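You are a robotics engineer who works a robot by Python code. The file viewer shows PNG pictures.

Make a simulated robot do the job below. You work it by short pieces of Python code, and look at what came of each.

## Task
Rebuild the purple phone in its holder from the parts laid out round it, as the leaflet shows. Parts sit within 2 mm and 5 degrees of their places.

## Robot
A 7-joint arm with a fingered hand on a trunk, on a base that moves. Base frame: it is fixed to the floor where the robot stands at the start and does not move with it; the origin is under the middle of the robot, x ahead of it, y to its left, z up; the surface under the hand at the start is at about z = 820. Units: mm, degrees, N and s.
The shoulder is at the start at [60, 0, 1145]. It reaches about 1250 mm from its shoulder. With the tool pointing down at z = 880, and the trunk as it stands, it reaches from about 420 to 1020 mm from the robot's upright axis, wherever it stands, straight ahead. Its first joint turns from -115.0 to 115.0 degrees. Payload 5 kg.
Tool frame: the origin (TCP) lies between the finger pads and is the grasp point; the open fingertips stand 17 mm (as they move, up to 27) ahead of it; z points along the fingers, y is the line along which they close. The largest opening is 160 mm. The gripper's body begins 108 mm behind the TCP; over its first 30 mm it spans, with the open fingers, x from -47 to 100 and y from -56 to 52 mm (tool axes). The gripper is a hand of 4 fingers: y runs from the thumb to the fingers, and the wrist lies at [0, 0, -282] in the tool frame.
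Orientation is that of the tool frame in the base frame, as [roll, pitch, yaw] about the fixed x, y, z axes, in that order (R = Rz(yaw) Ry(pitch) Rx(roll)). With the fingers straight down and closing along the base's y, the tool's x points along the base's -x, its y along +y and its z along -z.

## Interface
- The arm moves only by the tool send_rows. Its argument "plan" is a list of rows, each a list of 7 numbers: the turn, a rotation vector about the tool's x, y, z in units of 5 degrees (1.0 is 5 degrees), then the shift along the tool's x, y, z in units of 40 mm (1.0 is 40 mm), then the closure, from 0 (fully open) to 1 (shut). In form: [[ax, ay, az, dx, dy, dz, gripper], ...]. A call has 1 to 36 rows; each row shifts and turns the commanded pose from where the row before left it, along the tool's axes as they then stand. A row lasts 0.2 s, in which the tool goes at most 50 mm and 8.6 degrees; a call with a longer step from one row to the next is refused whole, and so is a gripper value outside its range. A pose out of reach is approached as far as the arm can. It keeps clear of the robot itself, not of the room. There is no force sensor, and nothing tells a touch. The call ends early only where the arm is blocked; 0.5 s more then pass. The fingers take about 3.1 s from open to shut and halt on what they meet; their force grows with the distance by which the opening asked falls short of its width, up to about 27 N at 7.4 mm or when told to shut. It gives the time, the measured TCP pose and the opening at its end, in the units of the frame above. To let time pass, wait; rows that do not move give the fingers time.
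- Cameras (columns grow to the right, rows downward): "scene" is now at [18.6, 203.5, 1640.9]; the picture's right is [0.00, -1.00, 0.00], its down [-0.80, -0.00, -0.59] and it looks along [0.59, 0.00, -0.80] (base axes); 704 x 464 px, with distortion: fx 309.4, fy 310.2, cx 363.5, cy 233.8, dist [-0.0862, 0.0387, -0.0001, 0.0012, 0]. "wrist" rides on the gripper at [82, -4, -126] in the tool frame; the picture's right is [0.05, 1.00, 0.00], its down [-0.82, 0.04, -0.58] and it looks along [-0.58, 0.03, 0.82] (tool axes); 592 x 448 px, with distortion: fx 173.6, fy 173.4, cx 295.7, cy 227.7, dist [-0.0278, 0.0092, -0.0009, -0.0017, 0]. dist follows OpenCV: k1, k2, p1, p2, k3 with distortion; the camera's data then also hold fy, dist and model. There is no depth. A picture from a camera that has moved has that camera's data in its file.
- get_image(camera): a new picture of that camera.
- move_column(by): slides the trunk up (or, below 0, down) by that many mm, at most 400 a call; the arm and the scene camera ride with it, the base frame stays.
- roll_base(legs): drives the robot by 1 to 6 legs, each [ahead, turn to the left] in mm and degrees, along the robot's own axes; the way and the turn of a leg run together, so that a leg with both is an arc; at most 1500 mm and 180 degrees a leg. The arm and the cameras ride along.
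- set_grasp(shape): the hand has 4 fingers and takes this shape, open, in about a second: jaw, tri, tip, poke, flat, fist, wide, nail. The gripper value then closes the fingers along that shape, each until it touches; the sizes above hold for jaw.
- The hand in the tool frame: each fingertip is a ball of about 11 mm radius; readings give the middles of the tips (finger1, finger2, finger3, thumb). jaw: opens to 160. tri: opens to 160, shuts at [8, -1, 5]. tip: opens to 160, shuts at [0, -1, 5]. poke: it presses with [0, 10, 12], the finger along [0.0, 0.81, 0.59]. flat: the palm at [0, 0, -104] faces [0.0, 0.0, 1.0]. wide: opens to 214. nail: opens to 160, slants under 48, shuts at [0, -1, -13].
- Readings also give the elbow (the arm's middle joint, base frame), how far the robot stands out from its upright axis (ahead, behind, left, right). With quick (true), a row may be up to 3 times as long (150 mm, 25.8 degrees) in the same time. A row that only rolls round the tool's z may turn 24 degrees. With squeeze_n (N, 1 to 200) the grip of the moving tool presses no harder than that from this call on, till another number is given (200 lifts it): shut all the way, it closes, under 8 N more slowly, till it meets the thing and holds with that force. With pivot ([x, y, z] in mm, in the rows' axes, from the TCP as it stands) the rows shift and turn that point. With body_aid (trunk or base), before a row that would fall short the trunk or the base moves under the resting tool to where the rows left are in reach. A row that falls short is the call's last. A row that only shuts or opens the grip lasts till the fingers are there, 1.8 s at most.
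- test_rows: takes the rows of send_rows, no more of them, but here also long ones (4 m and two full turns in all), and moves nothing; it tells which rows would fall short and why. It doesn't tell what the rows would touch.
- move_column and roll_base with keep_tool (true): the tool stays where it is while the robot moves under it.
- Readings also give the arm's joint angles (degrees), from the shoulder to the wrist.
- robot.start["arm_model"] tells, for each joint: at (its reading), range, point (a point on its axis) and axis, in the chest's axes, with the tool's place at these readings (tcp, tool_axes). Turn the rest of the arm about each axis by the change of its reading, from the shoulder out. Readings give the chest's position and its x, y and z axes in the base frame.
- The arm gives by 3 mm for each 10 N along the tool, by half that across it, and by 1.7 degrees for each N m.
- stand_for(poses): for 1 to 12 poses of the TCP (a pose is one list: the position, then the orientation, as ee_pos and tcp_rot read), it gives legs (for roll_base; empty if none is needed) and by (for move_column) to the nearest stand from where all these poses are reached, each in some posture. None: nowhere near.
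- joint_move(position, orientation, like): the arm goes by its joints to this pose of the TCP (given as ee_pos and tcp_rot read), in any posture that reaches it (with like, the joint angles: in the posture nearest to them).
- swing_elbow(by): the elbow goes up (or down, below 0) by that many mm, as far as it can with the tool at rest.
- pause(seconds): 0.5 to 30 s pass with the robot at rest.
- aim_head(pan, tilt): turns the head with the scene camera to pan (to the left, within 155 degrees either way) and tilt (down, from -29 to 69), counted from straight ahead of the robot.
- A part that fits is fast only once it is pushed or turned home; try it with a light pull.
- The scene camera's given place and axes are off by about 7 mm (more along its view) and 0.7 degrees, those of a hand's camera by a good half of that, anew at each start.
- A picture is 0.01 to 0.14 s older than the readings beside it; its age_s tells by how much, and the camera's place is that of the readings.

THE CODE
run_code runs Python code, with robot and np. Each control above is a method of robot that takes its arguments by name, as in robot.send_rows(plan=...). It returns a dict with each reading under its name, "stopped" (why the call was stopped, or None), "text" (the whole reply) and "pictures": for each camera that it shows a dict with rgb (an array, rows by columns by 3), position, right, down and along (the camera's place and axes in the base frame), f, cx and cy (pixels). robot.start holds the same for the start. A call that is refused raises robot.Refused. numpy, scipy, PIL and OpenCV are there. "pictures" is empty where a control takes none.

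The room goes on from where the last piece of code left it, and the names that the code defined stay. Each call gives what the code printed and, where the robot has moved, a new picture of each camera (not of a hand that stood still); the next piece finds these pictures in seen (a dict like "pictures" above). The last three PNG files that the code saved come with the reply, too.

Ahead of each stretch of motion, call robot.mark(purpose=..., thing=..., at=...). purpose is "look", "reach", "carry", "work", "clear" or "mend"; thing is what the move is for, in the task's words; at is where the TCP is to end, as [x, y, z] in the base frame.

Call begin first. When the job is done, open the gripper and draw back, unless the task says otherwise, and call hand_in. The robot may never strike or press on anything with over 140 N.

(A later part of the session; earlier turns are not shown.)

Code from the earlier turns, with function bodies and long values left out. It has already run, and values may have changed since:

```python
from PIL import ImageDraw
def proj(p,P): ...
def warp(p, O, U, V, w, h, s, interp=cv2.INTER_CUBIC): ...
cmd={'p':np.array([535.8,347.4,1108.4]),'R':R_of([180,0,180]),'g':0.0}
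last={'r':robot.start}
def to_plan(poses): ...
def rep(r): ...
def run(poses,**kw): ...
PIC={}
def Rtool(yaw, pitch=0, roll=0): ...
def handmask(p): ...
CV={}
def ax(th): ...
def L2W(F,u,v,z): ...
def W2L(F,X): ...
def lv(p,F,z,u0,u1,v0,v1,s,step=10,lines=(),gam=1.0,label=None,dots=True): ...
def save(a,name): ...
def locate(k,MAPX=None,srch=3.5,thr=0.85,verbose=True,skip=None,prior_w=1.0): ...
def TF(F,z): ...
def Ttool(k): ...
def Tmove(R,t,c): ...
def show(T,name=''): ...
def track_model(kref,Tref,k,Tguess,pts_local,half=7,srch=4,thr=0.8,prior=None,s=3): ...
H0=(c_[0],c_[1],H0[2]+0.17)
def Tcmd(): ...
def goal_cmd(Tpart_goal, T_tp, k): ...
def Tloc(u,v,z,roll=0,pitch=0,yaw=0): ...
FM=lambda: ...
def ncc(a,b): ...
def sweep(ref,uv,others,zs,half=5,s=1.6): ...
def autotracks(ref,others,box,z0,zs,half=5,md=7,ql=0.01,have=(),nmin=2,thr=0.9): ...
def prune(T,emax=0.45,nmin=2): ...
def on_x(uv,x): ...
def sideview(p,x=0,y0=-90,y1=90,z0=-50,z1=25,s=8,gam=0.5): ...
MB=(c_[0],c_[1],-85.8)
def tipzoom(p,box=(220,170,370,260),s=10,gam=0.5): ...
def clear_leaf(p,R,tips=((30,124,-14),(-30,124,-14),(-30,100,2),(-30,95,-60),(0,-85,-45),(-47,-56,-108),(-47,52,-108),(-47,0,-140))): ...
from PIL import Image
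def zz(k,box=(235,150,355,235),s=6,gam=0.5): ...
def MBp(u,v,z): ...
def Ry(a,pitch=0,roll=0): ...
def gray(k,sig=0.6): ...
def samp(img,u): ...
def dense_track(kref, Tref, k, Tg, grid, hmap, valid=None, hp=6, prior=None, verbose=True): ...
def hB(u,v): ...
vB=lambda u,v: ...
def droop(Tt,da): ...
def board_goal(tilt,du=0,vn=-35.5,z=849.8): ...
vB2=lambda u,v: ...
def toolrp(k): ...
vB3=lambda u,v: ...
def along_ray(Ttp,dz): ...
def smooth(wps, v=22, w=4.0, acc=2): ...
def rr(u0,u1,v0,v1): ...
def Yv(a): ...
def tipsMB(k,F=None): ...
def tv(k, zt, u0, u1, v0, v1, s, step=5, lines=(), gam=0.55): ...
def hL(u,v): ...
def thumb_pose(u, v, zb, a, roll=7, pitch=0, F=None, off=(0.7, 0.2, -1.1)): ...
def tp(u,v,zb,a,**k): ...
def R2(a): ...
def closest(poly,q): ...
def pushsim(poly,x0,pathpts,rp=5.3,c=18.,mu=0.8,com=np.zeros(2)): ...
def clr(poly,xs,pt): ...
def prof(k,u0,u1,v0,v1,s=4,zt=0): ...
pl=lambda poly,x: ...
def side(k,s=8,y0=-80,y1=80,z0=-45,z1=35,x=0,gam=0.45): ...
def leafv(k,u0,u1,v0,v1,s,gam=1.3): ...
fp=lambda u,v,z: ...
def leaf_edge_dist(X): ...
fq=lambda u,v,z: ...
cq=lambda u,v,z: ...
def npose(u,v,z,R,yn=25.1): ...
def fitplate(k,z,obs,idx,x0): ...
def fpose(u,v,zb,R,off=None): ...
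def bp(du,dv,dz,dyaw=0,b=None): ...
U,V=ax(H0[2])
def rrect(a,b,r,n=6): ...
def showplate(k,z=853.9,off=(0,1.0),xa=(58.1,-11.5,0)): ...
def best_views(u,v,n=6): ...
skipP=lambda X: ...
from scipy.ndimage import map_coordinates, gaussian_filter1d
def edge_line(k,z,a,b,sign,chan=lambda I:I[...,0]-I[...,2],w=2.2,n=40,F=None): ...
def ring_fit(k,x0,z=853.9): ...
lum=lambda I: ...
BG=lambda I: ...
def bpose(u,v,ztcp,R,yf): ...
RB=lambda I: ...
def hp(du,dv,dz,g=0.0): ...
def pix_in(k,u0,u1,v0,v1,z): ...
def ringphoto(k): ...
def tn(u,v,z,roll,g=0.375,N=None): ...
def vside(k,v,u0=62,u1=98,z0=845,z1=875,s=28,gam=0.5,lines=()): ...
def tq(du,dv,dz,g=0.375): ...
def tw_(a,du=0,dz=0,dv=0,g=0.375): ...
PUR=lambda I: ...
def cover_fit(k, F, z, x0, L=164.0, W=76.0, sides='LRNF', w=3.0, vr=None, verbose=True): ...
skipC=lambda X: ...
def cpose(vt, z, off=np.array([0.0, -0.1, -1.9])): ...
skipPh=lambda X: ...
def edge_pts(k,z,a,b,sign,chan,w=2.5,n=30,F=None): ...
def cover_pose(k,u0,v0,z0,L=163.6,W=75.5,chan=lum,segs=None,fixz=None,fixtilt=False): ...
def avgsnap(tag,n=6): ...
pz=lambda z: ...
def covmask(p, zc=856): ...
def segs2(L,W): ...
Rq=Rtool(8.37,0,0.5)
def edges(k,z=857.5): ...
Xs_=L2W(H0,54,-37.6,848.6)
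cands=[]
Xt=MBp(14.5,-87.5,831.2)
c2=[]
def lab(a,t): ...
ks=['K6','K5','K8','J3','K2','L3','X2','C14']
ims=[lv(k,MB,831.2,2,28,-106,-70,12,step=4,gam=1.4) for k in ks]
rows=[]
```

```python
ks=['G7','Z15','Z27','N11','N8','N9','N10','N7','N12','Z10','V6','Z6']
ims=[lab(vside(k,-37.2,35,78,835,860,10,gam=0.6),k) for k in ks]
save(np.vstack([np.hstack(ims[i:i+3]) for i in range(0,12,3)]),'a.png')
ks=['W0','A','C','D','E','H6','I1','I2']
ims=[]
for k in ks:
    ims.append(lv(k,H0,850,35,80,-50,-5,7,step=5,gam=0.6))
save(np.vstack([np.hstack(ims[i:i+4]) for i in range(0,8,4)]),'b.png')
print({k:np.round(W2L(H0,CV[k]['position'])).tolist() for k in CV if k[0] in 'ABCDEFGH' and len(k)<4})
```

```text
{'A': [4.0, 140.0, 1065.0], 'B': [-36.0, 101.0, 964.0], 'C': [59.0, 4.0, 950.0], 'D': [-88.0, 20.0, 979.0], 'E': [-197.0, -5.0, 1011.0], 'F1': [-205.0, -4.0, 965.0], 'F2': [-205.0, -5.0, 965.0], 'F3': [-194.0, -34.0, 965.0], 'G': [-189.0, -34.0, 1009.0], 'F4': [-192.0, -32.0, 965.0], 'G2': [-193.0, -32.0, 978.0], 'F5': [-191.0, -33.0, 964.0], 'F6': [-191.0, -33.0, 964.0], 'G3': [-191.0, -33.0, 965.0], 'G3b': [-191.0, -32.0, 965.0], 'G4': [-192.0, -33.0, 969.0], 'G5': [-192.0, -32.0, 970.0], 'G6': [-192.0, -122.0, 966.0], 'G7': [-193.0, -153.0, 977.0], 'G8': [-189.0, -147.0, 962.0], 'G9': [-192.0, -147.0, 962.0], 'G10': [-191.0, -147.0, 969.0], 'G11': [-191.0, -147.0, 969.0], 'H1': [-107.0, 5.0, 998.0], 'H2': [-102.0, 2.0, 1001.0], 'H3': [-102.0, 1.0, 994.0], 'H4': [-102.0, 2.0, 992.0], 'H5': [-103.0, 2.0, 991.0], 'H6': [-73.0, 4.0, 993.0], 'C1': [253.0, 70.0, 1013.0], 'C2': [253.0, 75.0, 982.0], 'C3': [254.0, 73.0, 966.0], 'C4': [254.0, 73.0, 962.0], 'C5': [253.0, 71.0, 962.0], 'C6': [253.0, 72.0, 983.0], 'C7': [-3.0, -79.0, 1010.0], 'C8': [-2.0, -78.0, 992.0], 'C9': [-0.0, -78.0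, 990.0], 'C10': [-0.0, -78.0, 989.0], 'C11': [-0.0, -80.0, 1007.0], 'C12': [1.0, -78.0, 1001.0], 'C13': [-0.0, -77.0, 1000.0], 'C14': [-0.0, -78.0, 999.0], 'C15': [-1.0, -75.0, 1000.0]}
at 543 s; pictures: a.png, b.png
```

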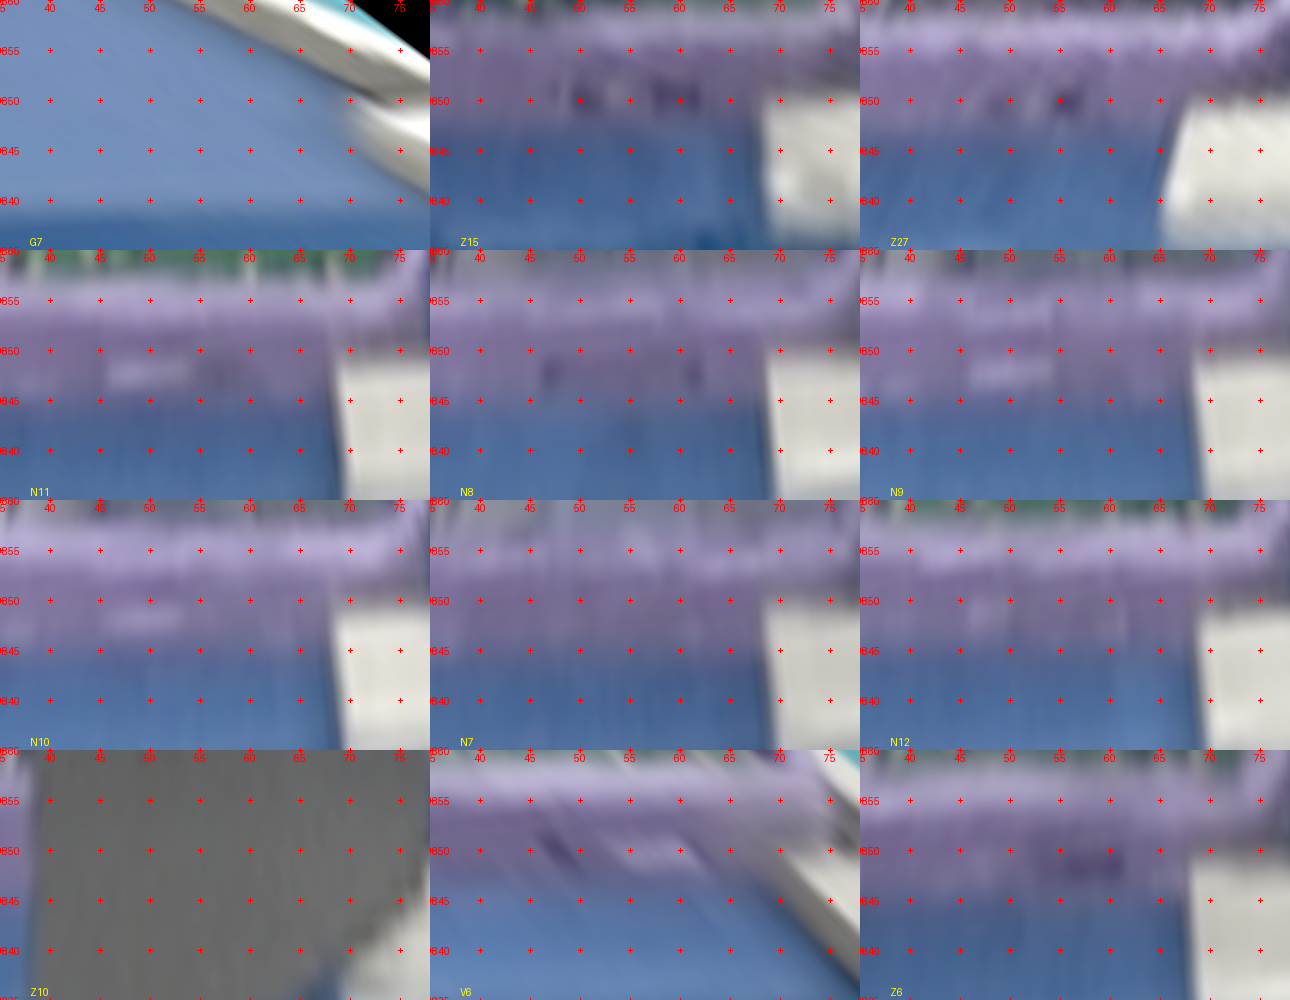

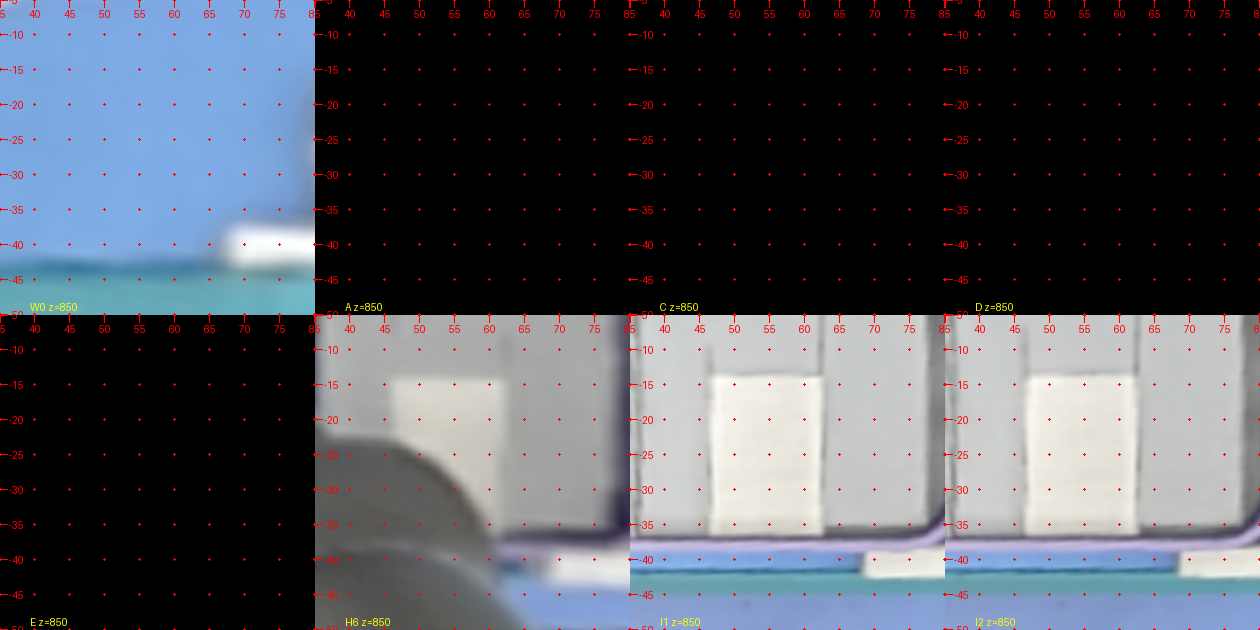

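```python
for k,p in PIC.items():
    if p.get('shape')=='nail' and p.get('opening') is not None and p['opening']<50 and k[0] in 'OPQRX':
        t=p['cmd'][0]; print(k,p['opening'],p['fingertips'][1],p['fingertips'][3],p['fingertips'][0],np.round(W2L(MB,t),1),p['tcp_rot'])
save(np.vstack([side('Z64',s=5,y0=-110,y1=150,z0=-110,z1=30,x=30)]),'a.png')
```

```text
O1 27.4 [0.1, 24.1, -10.9] [-0.1, -25.5, -13.6] [30.3, 118.6, -8.8] [-116.  -70.  856.] [-179.9, 0.1, -176.0]
O2 22.8 [-0.3, 21.1, -11.9] [-0.2, -23.9, -13.5] [30.1, 124.2, -13.2] [-113.6  -69.9  823.8] [-179.9, 0.0, 174.1]
O3 8.5 [-0.3, 13.4, -12.3] [-0.5, -17.8, -13.5] [29.6, 115.1, -6.2] [-113.6  -69.9  820.4] [179.8, 0.0, 174.0]
O4 8.1 [-0.3, 13.4, -12.3] [-0.5, -17.8, -13.5] [30.0, 106.0, -1.0] [-113.6  -69.9  840. ] [-179.9, 0.1, 174.1]
O5 7.3 [-0.1, 14.2, -10.6] [-0.5, -17.8, -13.5] [30.0, 114.2, -6.6] [  81.2 -146.7  858.8] [180.0, 0.0, -172.1]
O6 7.3 [-0.1, 14.2, -10.6] [-0.5, -17.8, -13.5] [29.7, 117.8, -9.7] [  81.8 -146.6  853.3] [-180.0, -0.2, -173.0]
O7 20.1 [-0.6, 20.8, -12.9] [0.0, -23.2, -13.6] [29.7, 124.4, -15.4] [  81.8 -146.6  853.3] [-180.0, -0.1, -173.0]
O8 20.9 [0.6, 20.1, -13.2] [0.0, -23.2, -13.6] [29.7, 124.4, -15.4] [  97.6 -147.9  850. ] [179.7, 0.0, -171.8]
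P1 18.5 [0.4, 19.9, -10.5] [0.3, -21.9, -13.9] [29.7, 124.4, -15.4] [-57.8 -77.  837.6] [-179.9, -0.2, -168.8]
P2 5.5 [0.3, 11.3, -12.0] [0.1, -16.3, -13.5] [30.6, 117.1, -9.2] [-56.8 -76.2 820.5] [-180.0, 0.2, -168.9]
P3 3.9 [-0.2, 10.5, -11.4] [0.1, -16.3, -13.5] [30.6, 114.9, -7.2] [  65.2 -148.2  858.5] [-180.0, -0.1, -171.5]
P4 3.3 [-0.2, 10.5, -11.4] [-0.1, -16.8, -13.9] [30.7, 117.2, -8.1] [  64.9 -147.3  853. ] [-180.0, 0.0, -171.4]
P5 17.3 [0.2, 18.9, -11.8] [-0.7, -21.9, -14.8] [29.7, 123.7, -13.5] [  64.6 -147.1  853.6] [-180.0, 0.0, -171.5]
P6 25.4 [0.3, 22.5, -14.2] [0.1, -24.7, -13.9] [29.7, 125.1, -14.9] [  83.3 -148.7  850. ] [179.8, 0.0, -171.4]
Q1 15.8 [0.0, 19.5, -10.5] [0.3, -21.2, -14.6] [29.7, 125.1, -14.9] [-25.8 -91.5 837.9] [-179.9, -0.3, -171.5]
Q2 15.8 [0.0, 19.5, -10.5] [0.3, -21.2, -14.6] [29.7, 125.1, -14.9] [-24.7 -90.9 829.7] [-179.9, -0.2, -171.5]
Q3 2.0 [0.4, 10.7, -12.3] [-0.6, -16.0, -13.9] [29.7, 118.2, -9.1] [-24.7 -91.4 829.7] [-180.0, -0.2, -171.4]
Q4 1.1 [0.3, 10.4, -11.3] [0.0, -14.7, -13.9] [30.3, 109.8, -3.8] [-24.7 -91.4 837.7] [-180.0, -0.2, -171.4]
Q5 1.7 [-0.3, 10.4, -11.4] [-0.2, -16.6, -14.1] [30.2, 114.3, -5.2] [  52.4 -151.3  856.2] [177.6, -0.1, -171.7]
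Q6 16.8 [0.3, 17.2, -12.4] [0.2, -23.0, -14.7] [29.6, 121.7, -12.4] [  52.4 -151.2  853. ] [177.8, -0.1, -171.7]
Q7 35.9 [0.5, 27.4, -12.2] [0.5, -30.8, -13.1] [29.6, 122.7, -12.7] [  76.3 -149.7  848.8] [-179.9, 0.1, -171.8]
Q8 36.9 [-0.2, 27.7, -12.3] [0.5, -30.8, -13.1] [29.6, 122.7, -12.7] [  77.3 -149.7  846.3] [179.6, 0.4, -171.6]
R1 35.4 [-0.6, 28.0, -11.1] [0.5, -30.8, -13.1] [29.5, 121.3, -11.9] [ 56.3 -81.3 836.7] [-179.8, -0.1, -169.4]
R2 35.4 [-0.6, 28.0, -11.1] [0.5, -30.8, -13.1] [29.7, 123.8, -14.0] [ 56.3 -80.9 828.7] [-179.9, 0.0, -169.5]
R3 11.3 [0.1, 14.3, -11.0] [-0.3, -20.1, -13.8] [30.0, 115.0, -7.3] [ 56.3 -80.9 827.8] [-179.9, 0.0, -169.5]
R4 0.3 [0.0, 7.6, -11.3] [0.3, -14.4, -13.9] [30.3, 123.7, -15.6] [ 56.3 -80.9 837.8] [-179.9, 0.0, -169.4]
R9 22.5 [-0.3, 19.9, -12.7] [-0.3, -25.6, -14.7] [30.1, 123.7, -12.9] [ 70.6 -79.3 837.5] [177.3, -0.1, -175.9]
R10 18.8 [0.3, 18.2, -12.1] [-0.4, -22.2, -13.8] [29.2, 122.3, -12.3] [ 69.8 -76.8 828.5] [177.2, 0.0, -175.9]
R11 16.0 [-0.2, 18.4, -11.0] [0.2, -21.6, -14.0] [30.0, 124.2, -14.2] [ 56.  -77.8 828.7] [177.0, 0.0, -172.8]
R12 15.2 [-0.2, 18.4, -11.0] [-0.5, -19.8, -13.6] [30.0, 124.2, -14.2] [ 71.4 -76.6 834.5] [176.2, 0.0, -174.7]
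R13 15.2 [-0.1, 17.5, -12.3] [-0.5, -19.8, -13.6] [30.0, 124.2, -14.2] [ 69.6 -76.6 828.7] [174.7, 0.2, -174.5]
R14 14.9 [-0.1, 17.5, -12.3] [-0.5, -19.8, -13.6] [30.0, 124.2, -14.2] [ 66.8 -76.6 828.7] [174.7, 0.2, -174.5]
at 543 s; pictures: a.png
```

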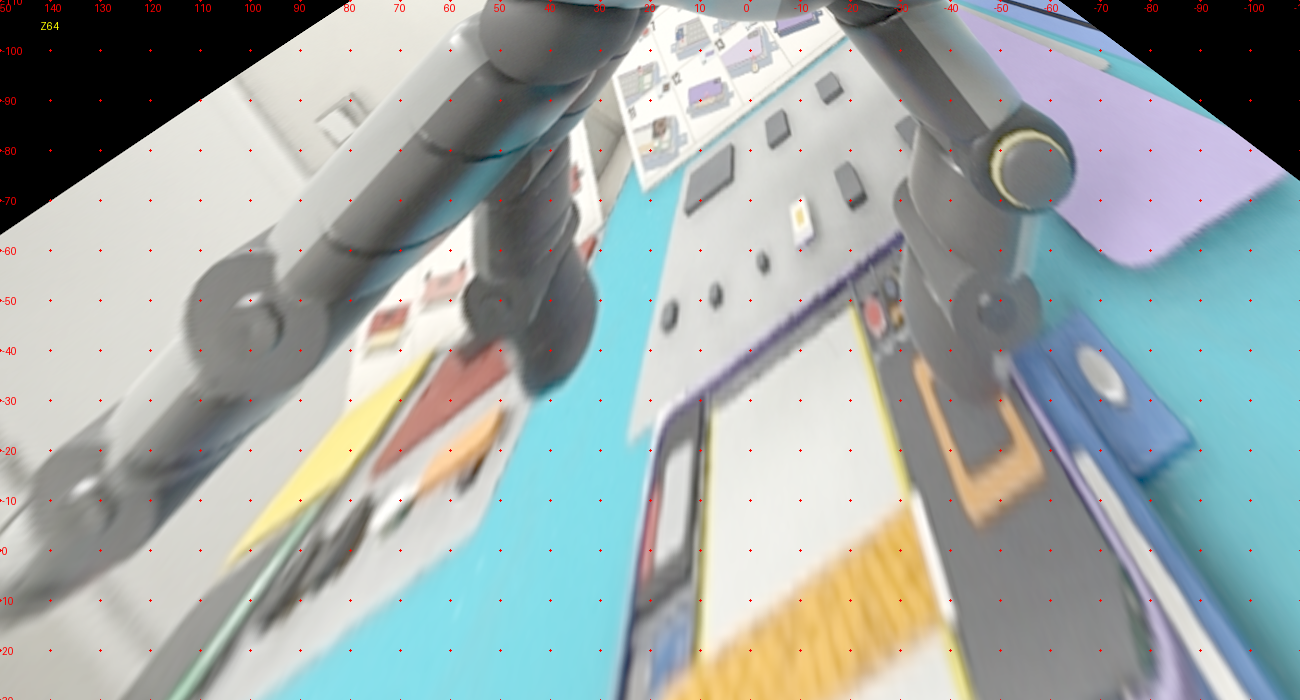

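```python
def sidev(k,o,e1,a0,a1,z0,z1,s,gam=0.7,step=2):
    a=warp(CV[k],np.r_[(o+e1*a0)[:2],z1],e1,np.array([0,0,-1.]),a1-a0,z1-z0,s); a=(255*(a/255.)**gam).astype(np.uint8); im=Image.fromarray(a); d=ImageDraw.Draw(im)
    for x in np.arange(np.ceil(a0/step)*step,a1+.1,step):
        if x%(2*step)==0: d.text(((x-a0)*s-6,2),'%g'%x,fill='red')
        for z in np.arange(np.ceil(z0/step)*step,z1+.1,step): X,Y=(x-a0)*s,(z1-z)*s; d.point((X,Y),fill='red')
    for z in np.arange(np.ceil(z0/step)*step,z1+.1,step): d.text((2,(z1-z)*s-5),'%g'%z,fill='red')
    d.text((30,im.height-14),k,fill='yellow'); return np.array(im)
TR=(*MBp(14.45,-87.45,0)[:2],MB[2]+4.1)
oL=L2W(TR,-7.1,0,0); oR=L2W(TR,7.1,0,0); oN=L2W(TR,0,-11.9,0); Ut,Vt=ax(TR[2])
ims=[sidev(k,oL,Vt,-16,16,822,836,14,1.0) for k in ('X2','X3','K6')]+[sidev(k,oR,Vt,-16,16,822,836,14,1.0) for k in ('Y5','Y4','Y3')]
c3=[]
for k,c in CV.items():
    if 'rgb' not in c: continue
    cp=W2L(TR,c['position']); u=proj(c,Xt)
    if not(3<u[0]<588 and 3<u[1]<444) or abs(cp[0])>70 or cp[1]>-30: continue
    if k in PIC and handmask(PIC[k])[int(u[1]),int(u[0])]==0: continue
    c3.append((round(float(np.linalg.norm(proj(c,Xt+[0,0,1.])-u)),2),k,np.round(cp).tolist()))
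c3.sort(reverse=True); print(c3[:12])
ims+=[sidev(k,oN,Ut,-16,16,822,836,14,1.0) for _,k,_ in c3[:6]]
save(np.vstack([np.hstack(ims[i:i+3]) for i in range(0,12,3)]),'a.png')
save(np.vstack([np.hstack([zz(k,(180,130,400,270),3,0.7) for k in ks]) for ks in (('G6','G7'),('G8','G10'))]),'b.png')
for k,p in PIC.items():
    if p.get('shape')=='nail' and p.get('opening') is not None and p['opening']<50 and k[0] in 'XY':
        t=p['cmd'][0]; print(k,p['opening'],p['fingertips'][1],p['fingertips'][3],p['fingertips'][0],np.round(W2L(MB,t),1),p['tcp_rot'])
```

```text
[(1.1, 'C', [53.0, -86.0, 950.0]), (0.93, 'Y17', [2.0, -140.0, 977.0]), (0.72, 'R14', [59.0, -73.0, 955.0]), (0.72, 'R13', [61.0, -74.0, 955.0]), (0.7, 'R10', [54.0, -73.0, 956.0]), (0.68, 'R12', [61.0, -73.0, 961.0]), (0.65, 'R9', [55.0, -76.0, 965.0]), (0.64, 'V2', [43.0, -41.0, 947.0]), (0.63, 'W4', [69.0, -42.0, 964.0]), (0.63, 'V3', [43.0, -41.0, 948.0]), (0.63, 'N5', [-21.0, -41.0, 941.0]), (0.63, 'N4', [-22.0, -41.0, 941.0])]
Y7 19.7 [0.4, 19.8, -10.2] [0.0, -23.2, -13.8] [30.2, 123.7, -14.8] [207.9  36.  839.7] [177.1, -0.1, -105.8]
Y8 20.2 [-0.1, 20.4, -11.1] [0.0, -23.2, -13.8] [29.4, 125.2, -14.3] [206.6  37.3 826.4] [177.1, -0.2, -105.8]
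Y9 2.5 [0.2, 11.1, -11.3] [0.3, -16.0, -14.2] [29.5, 122.9, -13.1] [205.7  37.1 825.7] [177.1, -0.1, -105.8]
Y10 1.8 [0.7, 9.6, -10.3] [0.3, -16.0, -14.2] [30.5, 115.4, -8.3] [206.1  35.  839.7] [177.2, 0.0, -105.8]
Y11 1.7 [0.7, 9.6, -10.3] [0.3, -16.0, -14.2] [30.5, 115.4, -8.3] [  39.6 -194.   860.7] [178.0, -2.5, -104.3]
Y12 1.7 [0.7, 9.6, -10.3] [0.3, -16.0, -14.2] [30.5, 115.4, -8.3] [  39.5 -193.8  851.5] [178.0, -2.4, -104.7]
Y13 1.6 [0.7, 9.6, -10.3] [0.3, -16.0, -14.2] [30.5, 115.4, -8.3] [  37.6 -194.4  851.1] [178.0, -2.4, -104.7]
Y14 18.0 [0.2, 20.3, -12.2] [-0.6, -21.9, -14.4] [30.3, 125.0, -14.8] [  37.6 -194.4  851.1] [178.0, -2.4, -104.7]
Y15 18.6 [0.1, 19.4, -10.5] [-0.6, -21.9, -14.4] [30.3, 125.0, -14.8] [  45.2 -188.2  850.3] [178.9, -1.0, -104.7]
Y16 0.0 [0.4, 7.6, -11.6] [0.2, -11.8, -14.6] [29.9, 114.6, -5.7] [  53.4 -192.4  848.4] [179.8, 0.2, -104.7]
Y17 0.0 [-0.4, 8.0, -12.2] [0.6, -11.1, -14.4] [29.9, 114.6, -5.7] [ -48.3 -199.4  847.1] [179.8, 0.2, -104.7]
at 543 s; pictures: a.png, b.png
```

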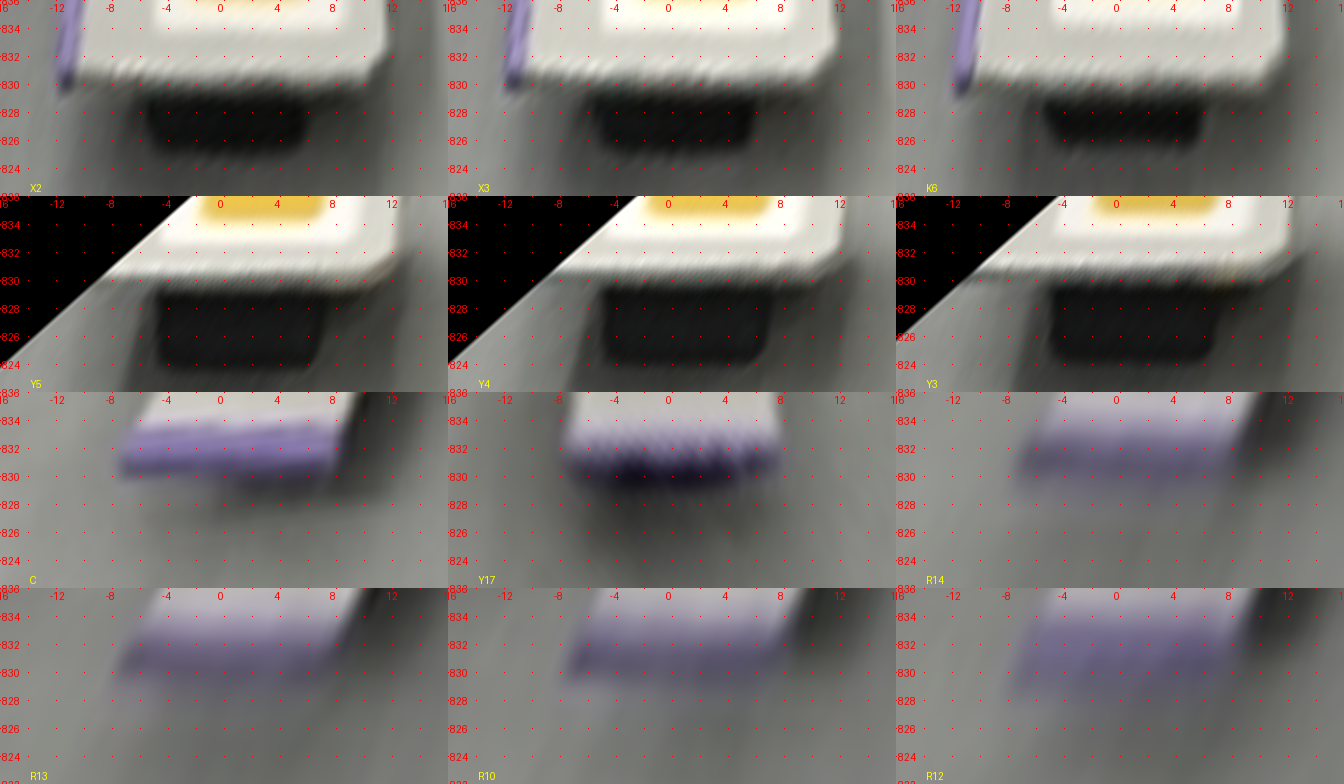

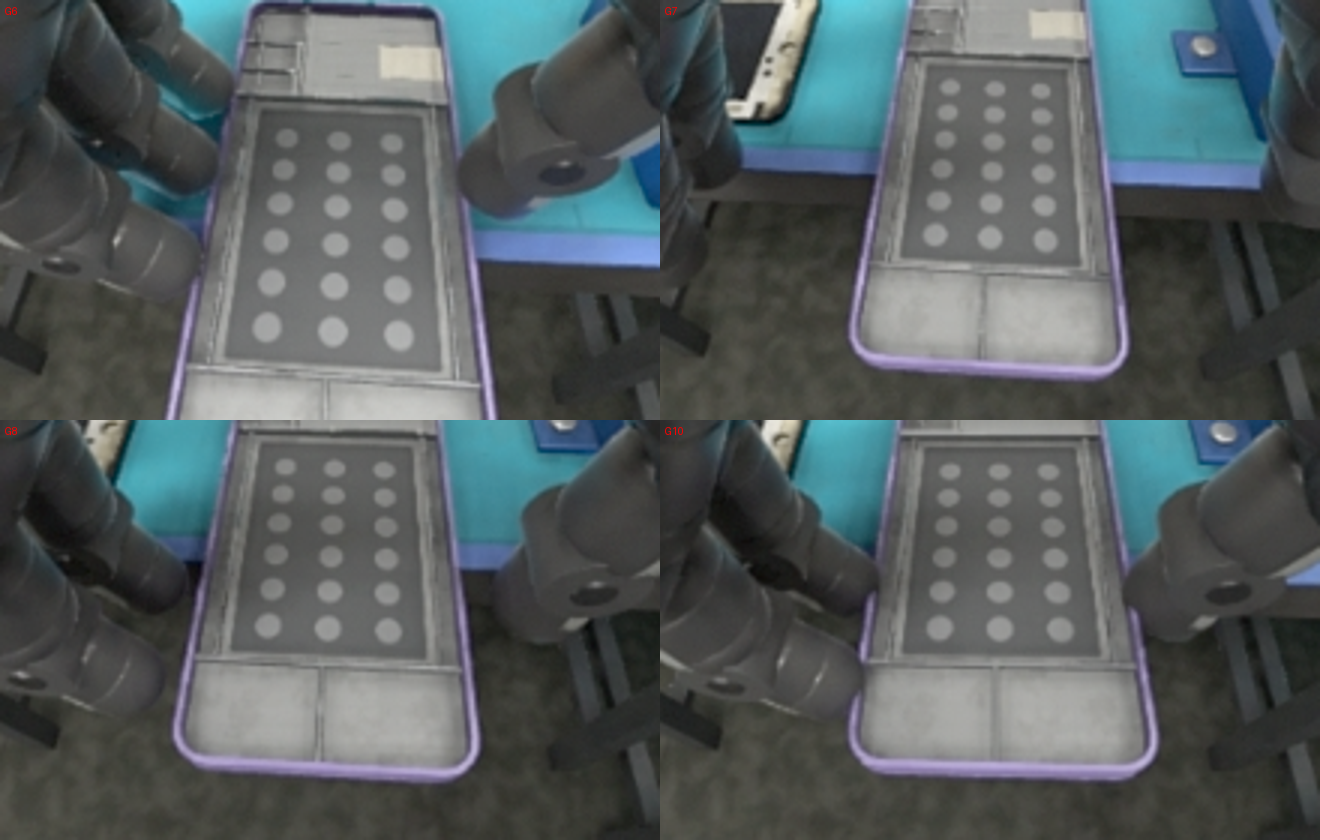

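```python
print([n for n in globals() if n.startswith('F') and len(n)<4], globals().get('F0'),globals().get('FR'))
ims=[lv(k,H0,828,-250,-140,20,170,3.2,step=20,gam=0.8) for k in ('A','B','C','D')]
save(np.hstack(ims),'a.png')
```

```text
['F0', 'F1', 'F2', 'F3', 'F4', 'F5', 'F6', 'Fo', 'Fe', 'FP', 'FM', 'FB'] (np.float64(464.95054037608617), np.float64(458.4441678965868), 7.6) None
at 543 s; pictures: a.png
```

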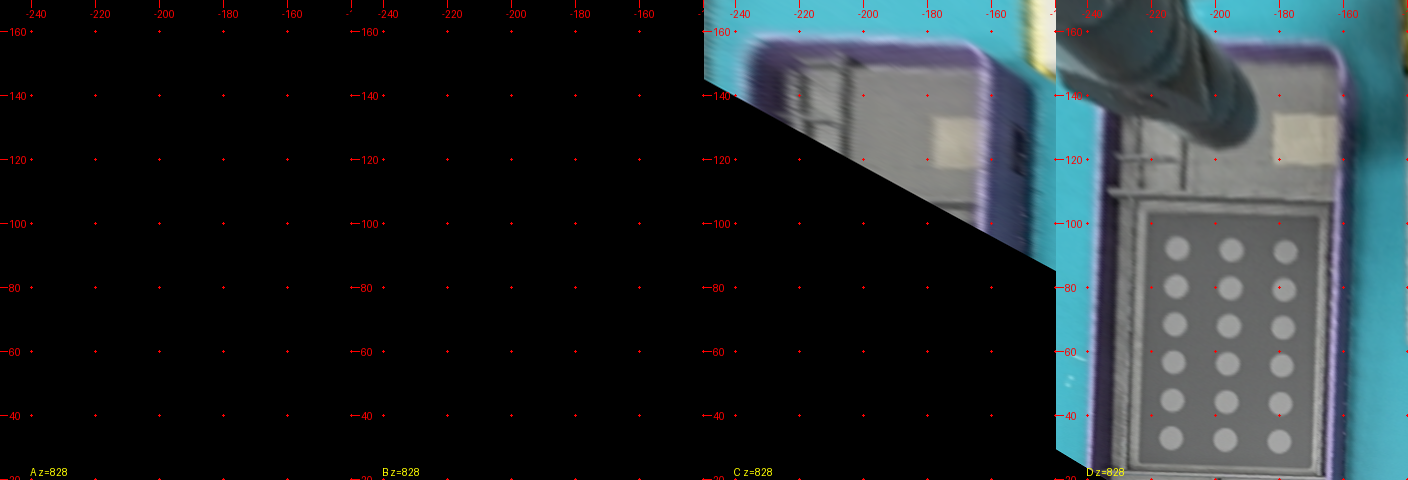

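```python
e1=(V*np.cos(np.radians(-1.0))-U*np.sin(np.radians(-1.0)))
oW=L2W(H0,-159.0,126,0)
a=sidev('C',oW,e1,-25,35,816,834,22,0.55)
uu=proj(CV['C'],np.r_[oW[:2],824]); print(uu)
im=Image.fromarray((255*(CV['C']['rgb']/255.)**0.55).astype(np.uint8)).crop((int(uu[0])-40,int(uu[1])-22,int(uu[0])+26,int(uu[1])+22)).resize((1320,880),Image.NEAREST)
save(a,'a.png'); im.save('b.png')
# vertical profiles through the slot and beside it
I=CV['C']['rgb'].astype(float)
zs=np.arange(818,833,0.25)
for a0,a1 in ((-5,5),(-22,-12)):
    pr=[]
    for z in zs:
        uv=proj(CV['C'],np.array([np.r_[(oW+e1*a)[:2],z] for a in np.linspace(a0,a1,30)]))
        pr.append([map_coordinates(I[...,c],[uv[:,1],uv[:,0]],order=3).mean() for c in range(3)])
    print([(float(z),*[int(x) for x in q]) for z,q in zip(zs[::2],np.array(pr)[::2])])
```

```text
[527.60905724 143.75589364]
[(818.0, 40, 134, 152), (818.5, 41, 131, 148), (819.0, 44, 128, 145), (819.5, 47, 123, 140), (820.0, 45, 111, 128), (820.5, 36, 90, 106), (821.0, 23, 64, 80), (821.5, 16, 44, 60), (822.0, 17, 34, 50), (822.5, 20, 30, 45), (823.0, 21, 26, 40), (823.5, 18, 21, 34), (824.0, 18, 21, 35), (824.5, 25, 27, 43), (825.0, 35, 38, 57), (825.5, 43, 46, 68), (826.0, 46, 50, 75), (826.5, 47, 51, 78), (827.0, 47, 50, 80), (827.5, 46, 49, 80), (828.0, 50, 50, 83), (828.5, 64, 62, 96), (829.0, 92, 87, 122), (829.5, 125, 118, 150), (830.0, 148, 140, 166), (830.5, 153, 145, 163), (831.0, 148, 140, 150), (831.5, 144, 137, 139), (832.0, 144, 138, 133), (832.5, 144, 138, 130)]
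[(818.0, 39, 133, 151), (818.5, 39, 129, 146), (819.0, 40, 125, 142), (819.5, 42, 120, 137), (820.0, 43, 111, 128), (820.5, 37, 92, 109), (821.0, 23, 66, 82), (821.5, 14, 43, 60), (822.0, 15, 34, 52), (822.5, 23, 35, 55), (823.0, 29, 37, 59), (823.5, 31, 38, 60), (824.0, 31, 38, 62), (824.5, 33, 40, 64), (825.0, 34, 42, 67), (825.5, 36, 44, 70), (826.0, 38, 46, 73), (826.5, 39, 47, 75), (827.0, 40, 47, 76), (827.5, 40, 47, 78), (828.0, 42, 46, 80), (828.5, 50, 51, 88), (829.0, 73, 72, 110), (829.5, 110, 105, 144), (830.0, 139, 133, 168), (830.5, 142, 135, 164), (831.0, 125, 119, 138), (831.5, 112, 108, 118), (832.0, 111, 108, 111), (832.5, 114, 113, 110)]
at 543 s; pictures: a.png, b.png
```

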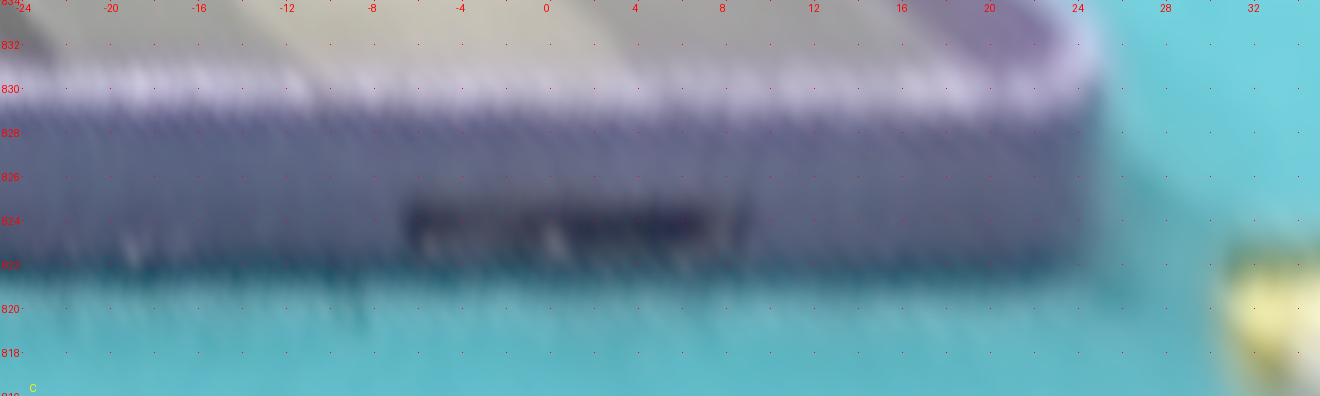

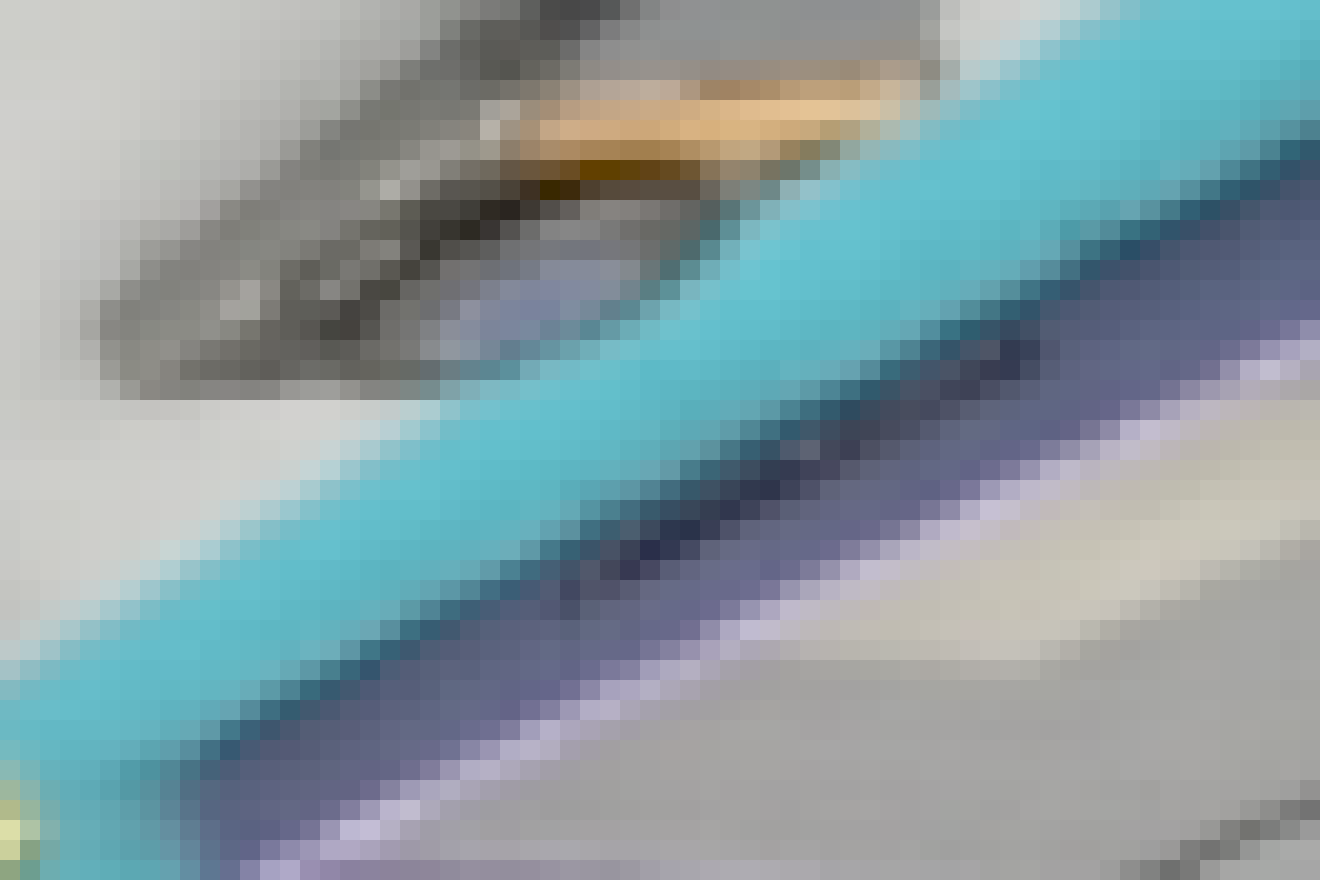

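```python
Rs_=Rtool(8.35,24,1.5)
NC=np.array([0,-2.2,0.4])     # middle between the nail edges, tool frame
def spose(F,u,v,z,R=None,off=np.zeros(3)): 
    R=Rs_ if R is None else R
    return L2W(F,u,v,z)-R@NC+off
pk=spose(TR,0,-5.9,830.3); pins=spose(H0,54.4,-58,848.65); pin2=spose(H0,54.4,-46,848.65)
pu=cmd['p']+np.array([0,0,16.])
seq=[(pu,Rq,0.5),(pk+np.array([-10,0,50.]),Rs_,0.9),(pk,Rs_,0.9),(pk+np.array([-10,0,45.]),Rs_,0.9),(pins+np.array([-5,0,30.]),Rs_,0.9),(pins+np.array([-5,0,0.]),Rs_,0.9),(pin2,Rs_,0.9)]
t=robot.test_rows(plan=to_plan(seq)); print(t['text'])
print({k:v for k,v in t.items() if k not in('text','pictures')})
print([(j.get('at'),j.get('range')) for j in robot.start['arm_model']['joints']] if 'joints' in robot.start['arm_model'] else robot.start['arm_model'])
print(last['r']['joint angles'],last['r']['elbow'])
print('wrist at slot',pins+Rs_@np.array([0,0,-282.]))
```

```text
every row is in reach
fingertips at the last pose, as now bent (base frame): [[461.0, 280.0, 834.0], [488.0, 285.0, 846.0], [515.0, 288.0, 858.0], [507.0, 157.0, 845.0]]
{'stopped': None, 'every row is in reach': '', 'fingertips at the last pose, as now bent (base frame)': [[461.0, 280.0, 834.0], [488.0, 285.0, 846.0], [515.0, 288.0, 858.0], [507.0, 157.0, 845.0]]}
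{'at': [-13.75, 18.08, 26.89, 107.54, -9.67, 56.61, -45.15], 'range': [[-112.0, 112.0], [-18.0, 155.0], [-147.0, 147.0], [2.0, 147.0], [-164.0, 164.0], [-115.0, 115.0], [-172.0, 172.0]], 'point': [[59.9, -0.2, -99.9], [59.9, -0.2, 0.1], [105.1, 10.8, 142.5], [241.3, 64.2, 462.7], [350.3, 162.4, 417.1], [535.8, 347.0, 244.7], [535.8, 347.0, 174.7]], 'axis': [[0.0001, 0.0002, -1.0], [-0.2377, 0.9713, 0.0002], [0.3014, 0.0736, 0.9507], [-0.6296, 0.7641, 0.1404], [0.592, 0.5889, -0.5502], [-0.7052, 0.709, 0.0001], [0.0, 0.0001, -1.0]], 'slides': [False, False, False, False, False, False, False], 'tcp': [535.8, 347.0, -37.0], 'tool_axes': [[-1.0, 0.0, 0.0], [0.0, 1.0, 0.0001], [0.0, 0.0001, -1.0]]}
[-71.4, 45.4, -52.3, 120.6, -123.2, -43.2, 62.9] [210.4, 340.3, 1477.8]
wrist at slot [ 371.60598053  194.09906222 1106.59944257]
at 543 s; pictures: scene, wrist
```

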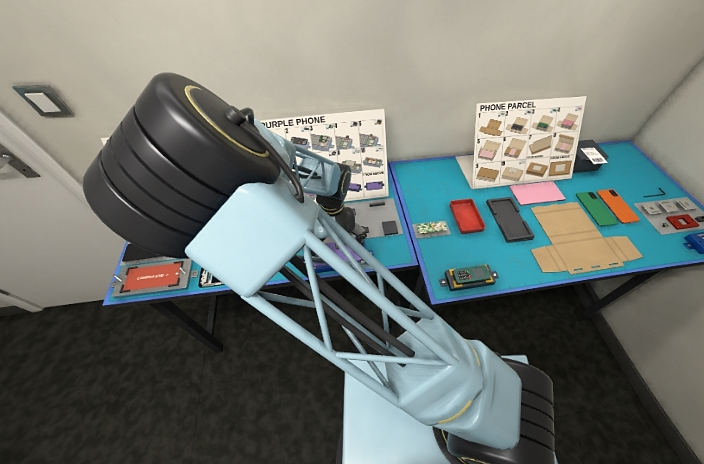

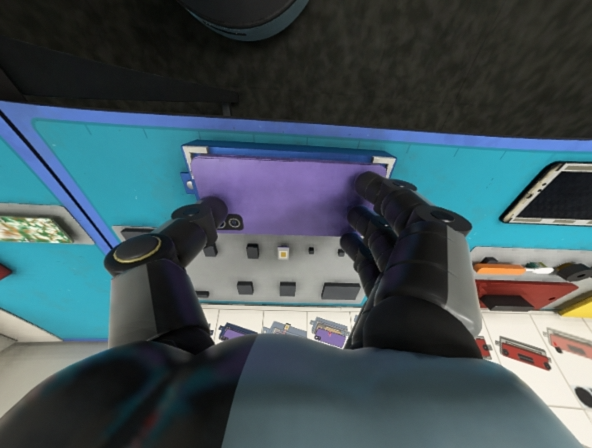

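```python
robot.mark(purpose='clear',thing='back cover',at=[float(x) for x in cmd['p']+np.array([6,1,22.])])
p0=cmd['p'].copy()
r=run(smooth([(p0+np.array([0,0,8.]),Rq,0.505),(p0+6*V+np.array([0,0,22.]),Rtool(8.37,3,0.7),0.48)],v=9,acc=1))
r=robot.set_grasp(shape='nail'); last['r']=r; cmd['g']=0; rep(r); print(r['fingertips'])
p=avgsnap('C16',4); covmask(p); locate('C16',skip=skipPh)
for L,W in ((164.3,76.1),(163.2,75.2)): cover_pose('C16',0.0,0.3,855.5,L,W,PUR,segs=[('N',(-68,-W/2),(68,-W/2)),('F',(65,W/2),(-65,W/2)),('R',(L/2,-26),(L/2,10)),('L',(-L/2,10),(-L/2,-26))])
save(zz('C16',(170,130,420,260),5,0.8),'b.png')
save(lv('C16',H0,855.3,-100,100,-55,50,6.5),'a.png')
```

```text
t 544.1 pos [544.9, 277.9, 894.6] rot [179.2, 3.1, -171.7] err [ 0.2 -0.   0.7] [ 0.1 -0.1 -0.1] open 109.7 stopped None
t 545.0 pos [544.6, 278.3, 894.5] rot [179.2, 3.1, -171.7] err [-0.1  0.4  0.6] [ 0.1 -0.1 -0.1] open 159.6 stopped None
[[29.6, 119.6, -11.8], [-0.9, 91.0, 5.6], [-30.4, 119.8, -11.5], [0.0, -92.3, 4.5]]
C16 n 55 med 0.23 corr [ 0.05 -0.01  0.06 -0.12  0.33 -0.68] sd [0.16 0.2  0.2 ] tcp [544.28 279.24 894.38] vs cmd [-0.38  1.31  0.48] [ 0.11 -0.05 -0.02]
C16 u,v,z,yaw,ry,rx [-9.5000e-01  3.0000e-01  8.5584e+02 -1.4000e-01 -1.2500e+00  7.3000e-01] sd [0.1  0.04 0.1  0.07 0.13 0.1 ] {'N': 0.02, 'L': -0.0, 'R': 0.05, 'F': -0.01}
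C16 u,v,z,yaw,ry,rx [-8.5000e-01 -1.8000e-01  8.5671e+02 -8.0000e-02 -1.1100e+00  1.1000e+00] sd [0.1  0.04 0.08 0.07 0.13 0.09] {'N': 0.01, 'L': 0.04, 'R': 0.01, 'F': -0.0}
at 545 s; pictures: scene, wrist, b.png, a.png
```

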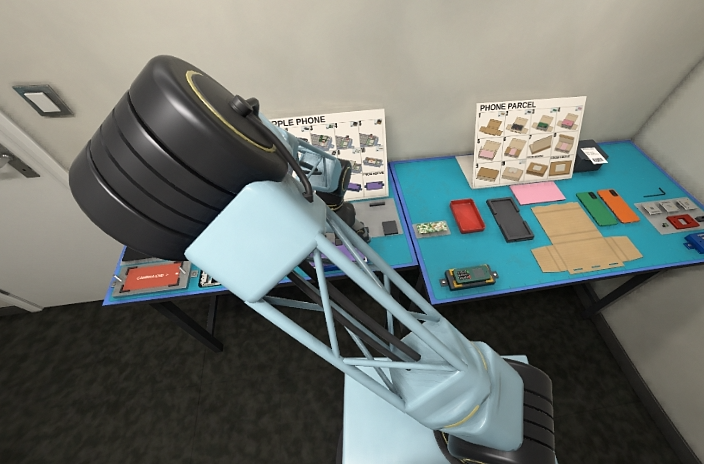

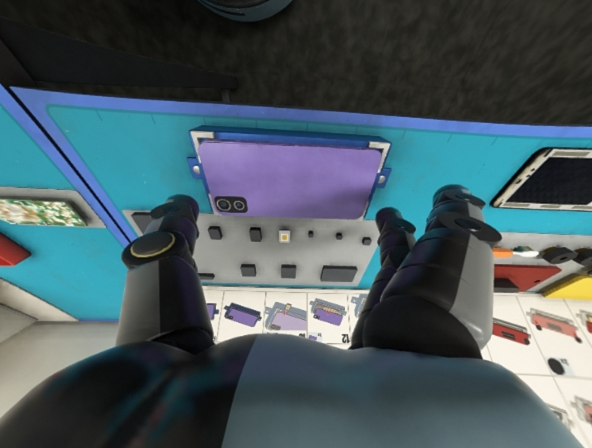

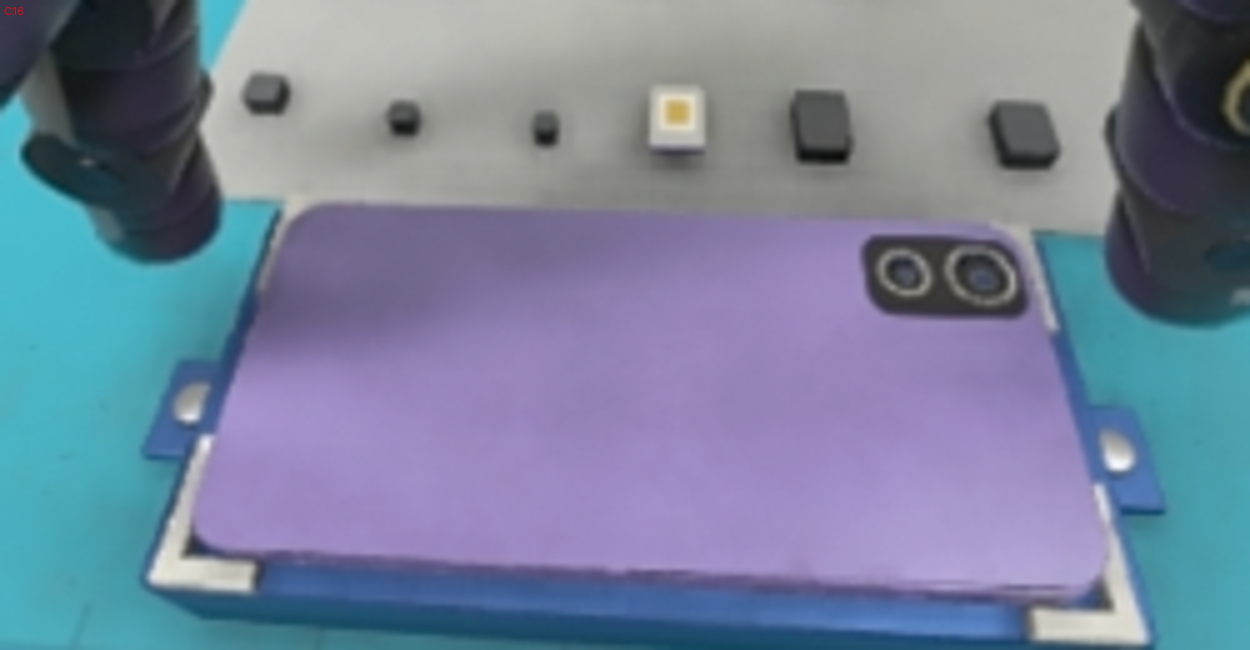

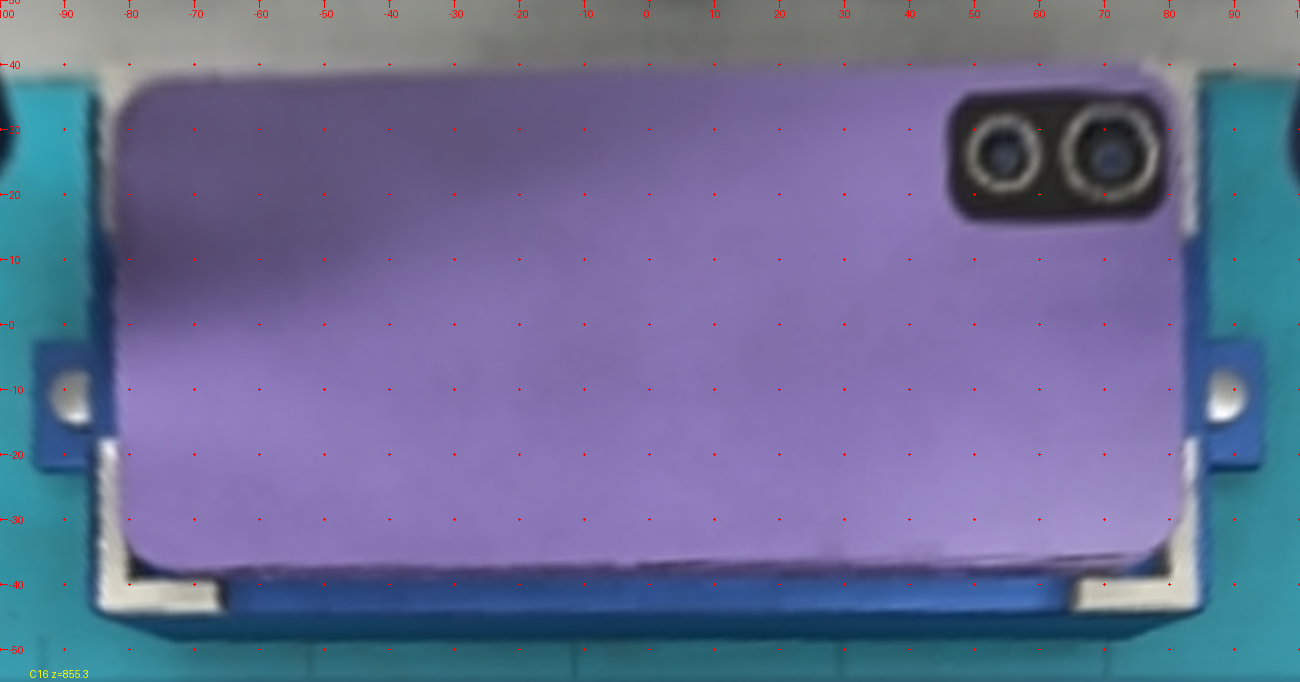

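```python
def prof(k,z,us,v0,sign,chan,w=3.0):
    return [round(float(edge_line(k,z,(u-6*sign,v0),(u+6*sign,v0),1,chan,w,14)[0][1]),2) for u in us]
for k in ('C9','C10','C11','C12','C13','C14','C15','C16'):
    print(k,'far',prof(k,855.3,(-60,-25,5,35,58),38.5,-1,PUR),'near(lum)',prof(k,855.3,(-45,-25,5,35,58),-37.0,1,lum,2.2),'wall foot',prof(k,845.7,(-45,-25,5,35,58),-37.5,1,lambda I:I[...,0],2.2))
save(np.vstack([lv(k,H0,855.3,-100,100,-46,-28,6.5) for k in ('Z64','C10','C11','C12','C13','C14','C15','C16')]),'a.png')
save(np.vstack([lv(k,H0,855.3,-100,100,28,46,6.5) for k in ('Z64','C10','C11','C12','C13','C14','C15','C16')]),'b.png')
```

```text
C9 far [40.34, 40.03, 39.89, 39.84, 39.82] near(lum) [-36.76, -36.9, -36.39, -36.62, -36.71] wall foot [-37.19, -37.07, -36.88, -36.72, -36.13]
C10 far [39.33, 39.4, 39.83, 40.0, 40.26] near(lum) [-36.96, -36.93, -36.61, -36.38, -36.73] wall foot [-37.2, -37.1, -36.73, -36.73, -36.05]
C11 far [39.01, 39.24, 39.49, 39.81, 40.18] near(lum) [-36.99, -37.01, -36.44, -36.57, -36.3] wall foot [-37.04, -36.54, -36.46, -36.55, -36.47]
C12 far [38.22, 39.37, 39.85, 40.17, 40.68] near(lum) [-37.03, -36.74, -35.97, -35.63, -35.79] wall foot [-36.87, -36.81, -36.63, -36.47, -36.53]
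C13 far [38.71, 38.89, 39.49, 39.82, 40.27] near(lum) [-37.0, -36.73, -36.11, -36.35, -36.67] wall foot [-36.76, -36.87, -36.51, -36.42, -36.69]
C14 far [38.32, 38.89, 39.26, 39.43, 39.92] near(lum) [-37.07, -37.07, -36.51, -36.54, -36.79] wall foot [-36.82, -36.64, -36.38, -36.38, -36.09]
C15 far [37.7, 38.85, 39.3, 39.63, 40.0] near(lum) [-37.19, -37.1, -36.5, -36.77, -36.8] wall foot [-36.53, -36.75, -36.34, -35.87, -36.19]
C16 far [38.27, 38.78, 39.25, 39.47, 40.12] near(lum) [-37.03, -37.19, -36.37, -36.71, -36.52] wall foot [-36.45, -36.0, -36.5, -35.84, -35.68]
at 545 s; pictures: a.png, b.png
```

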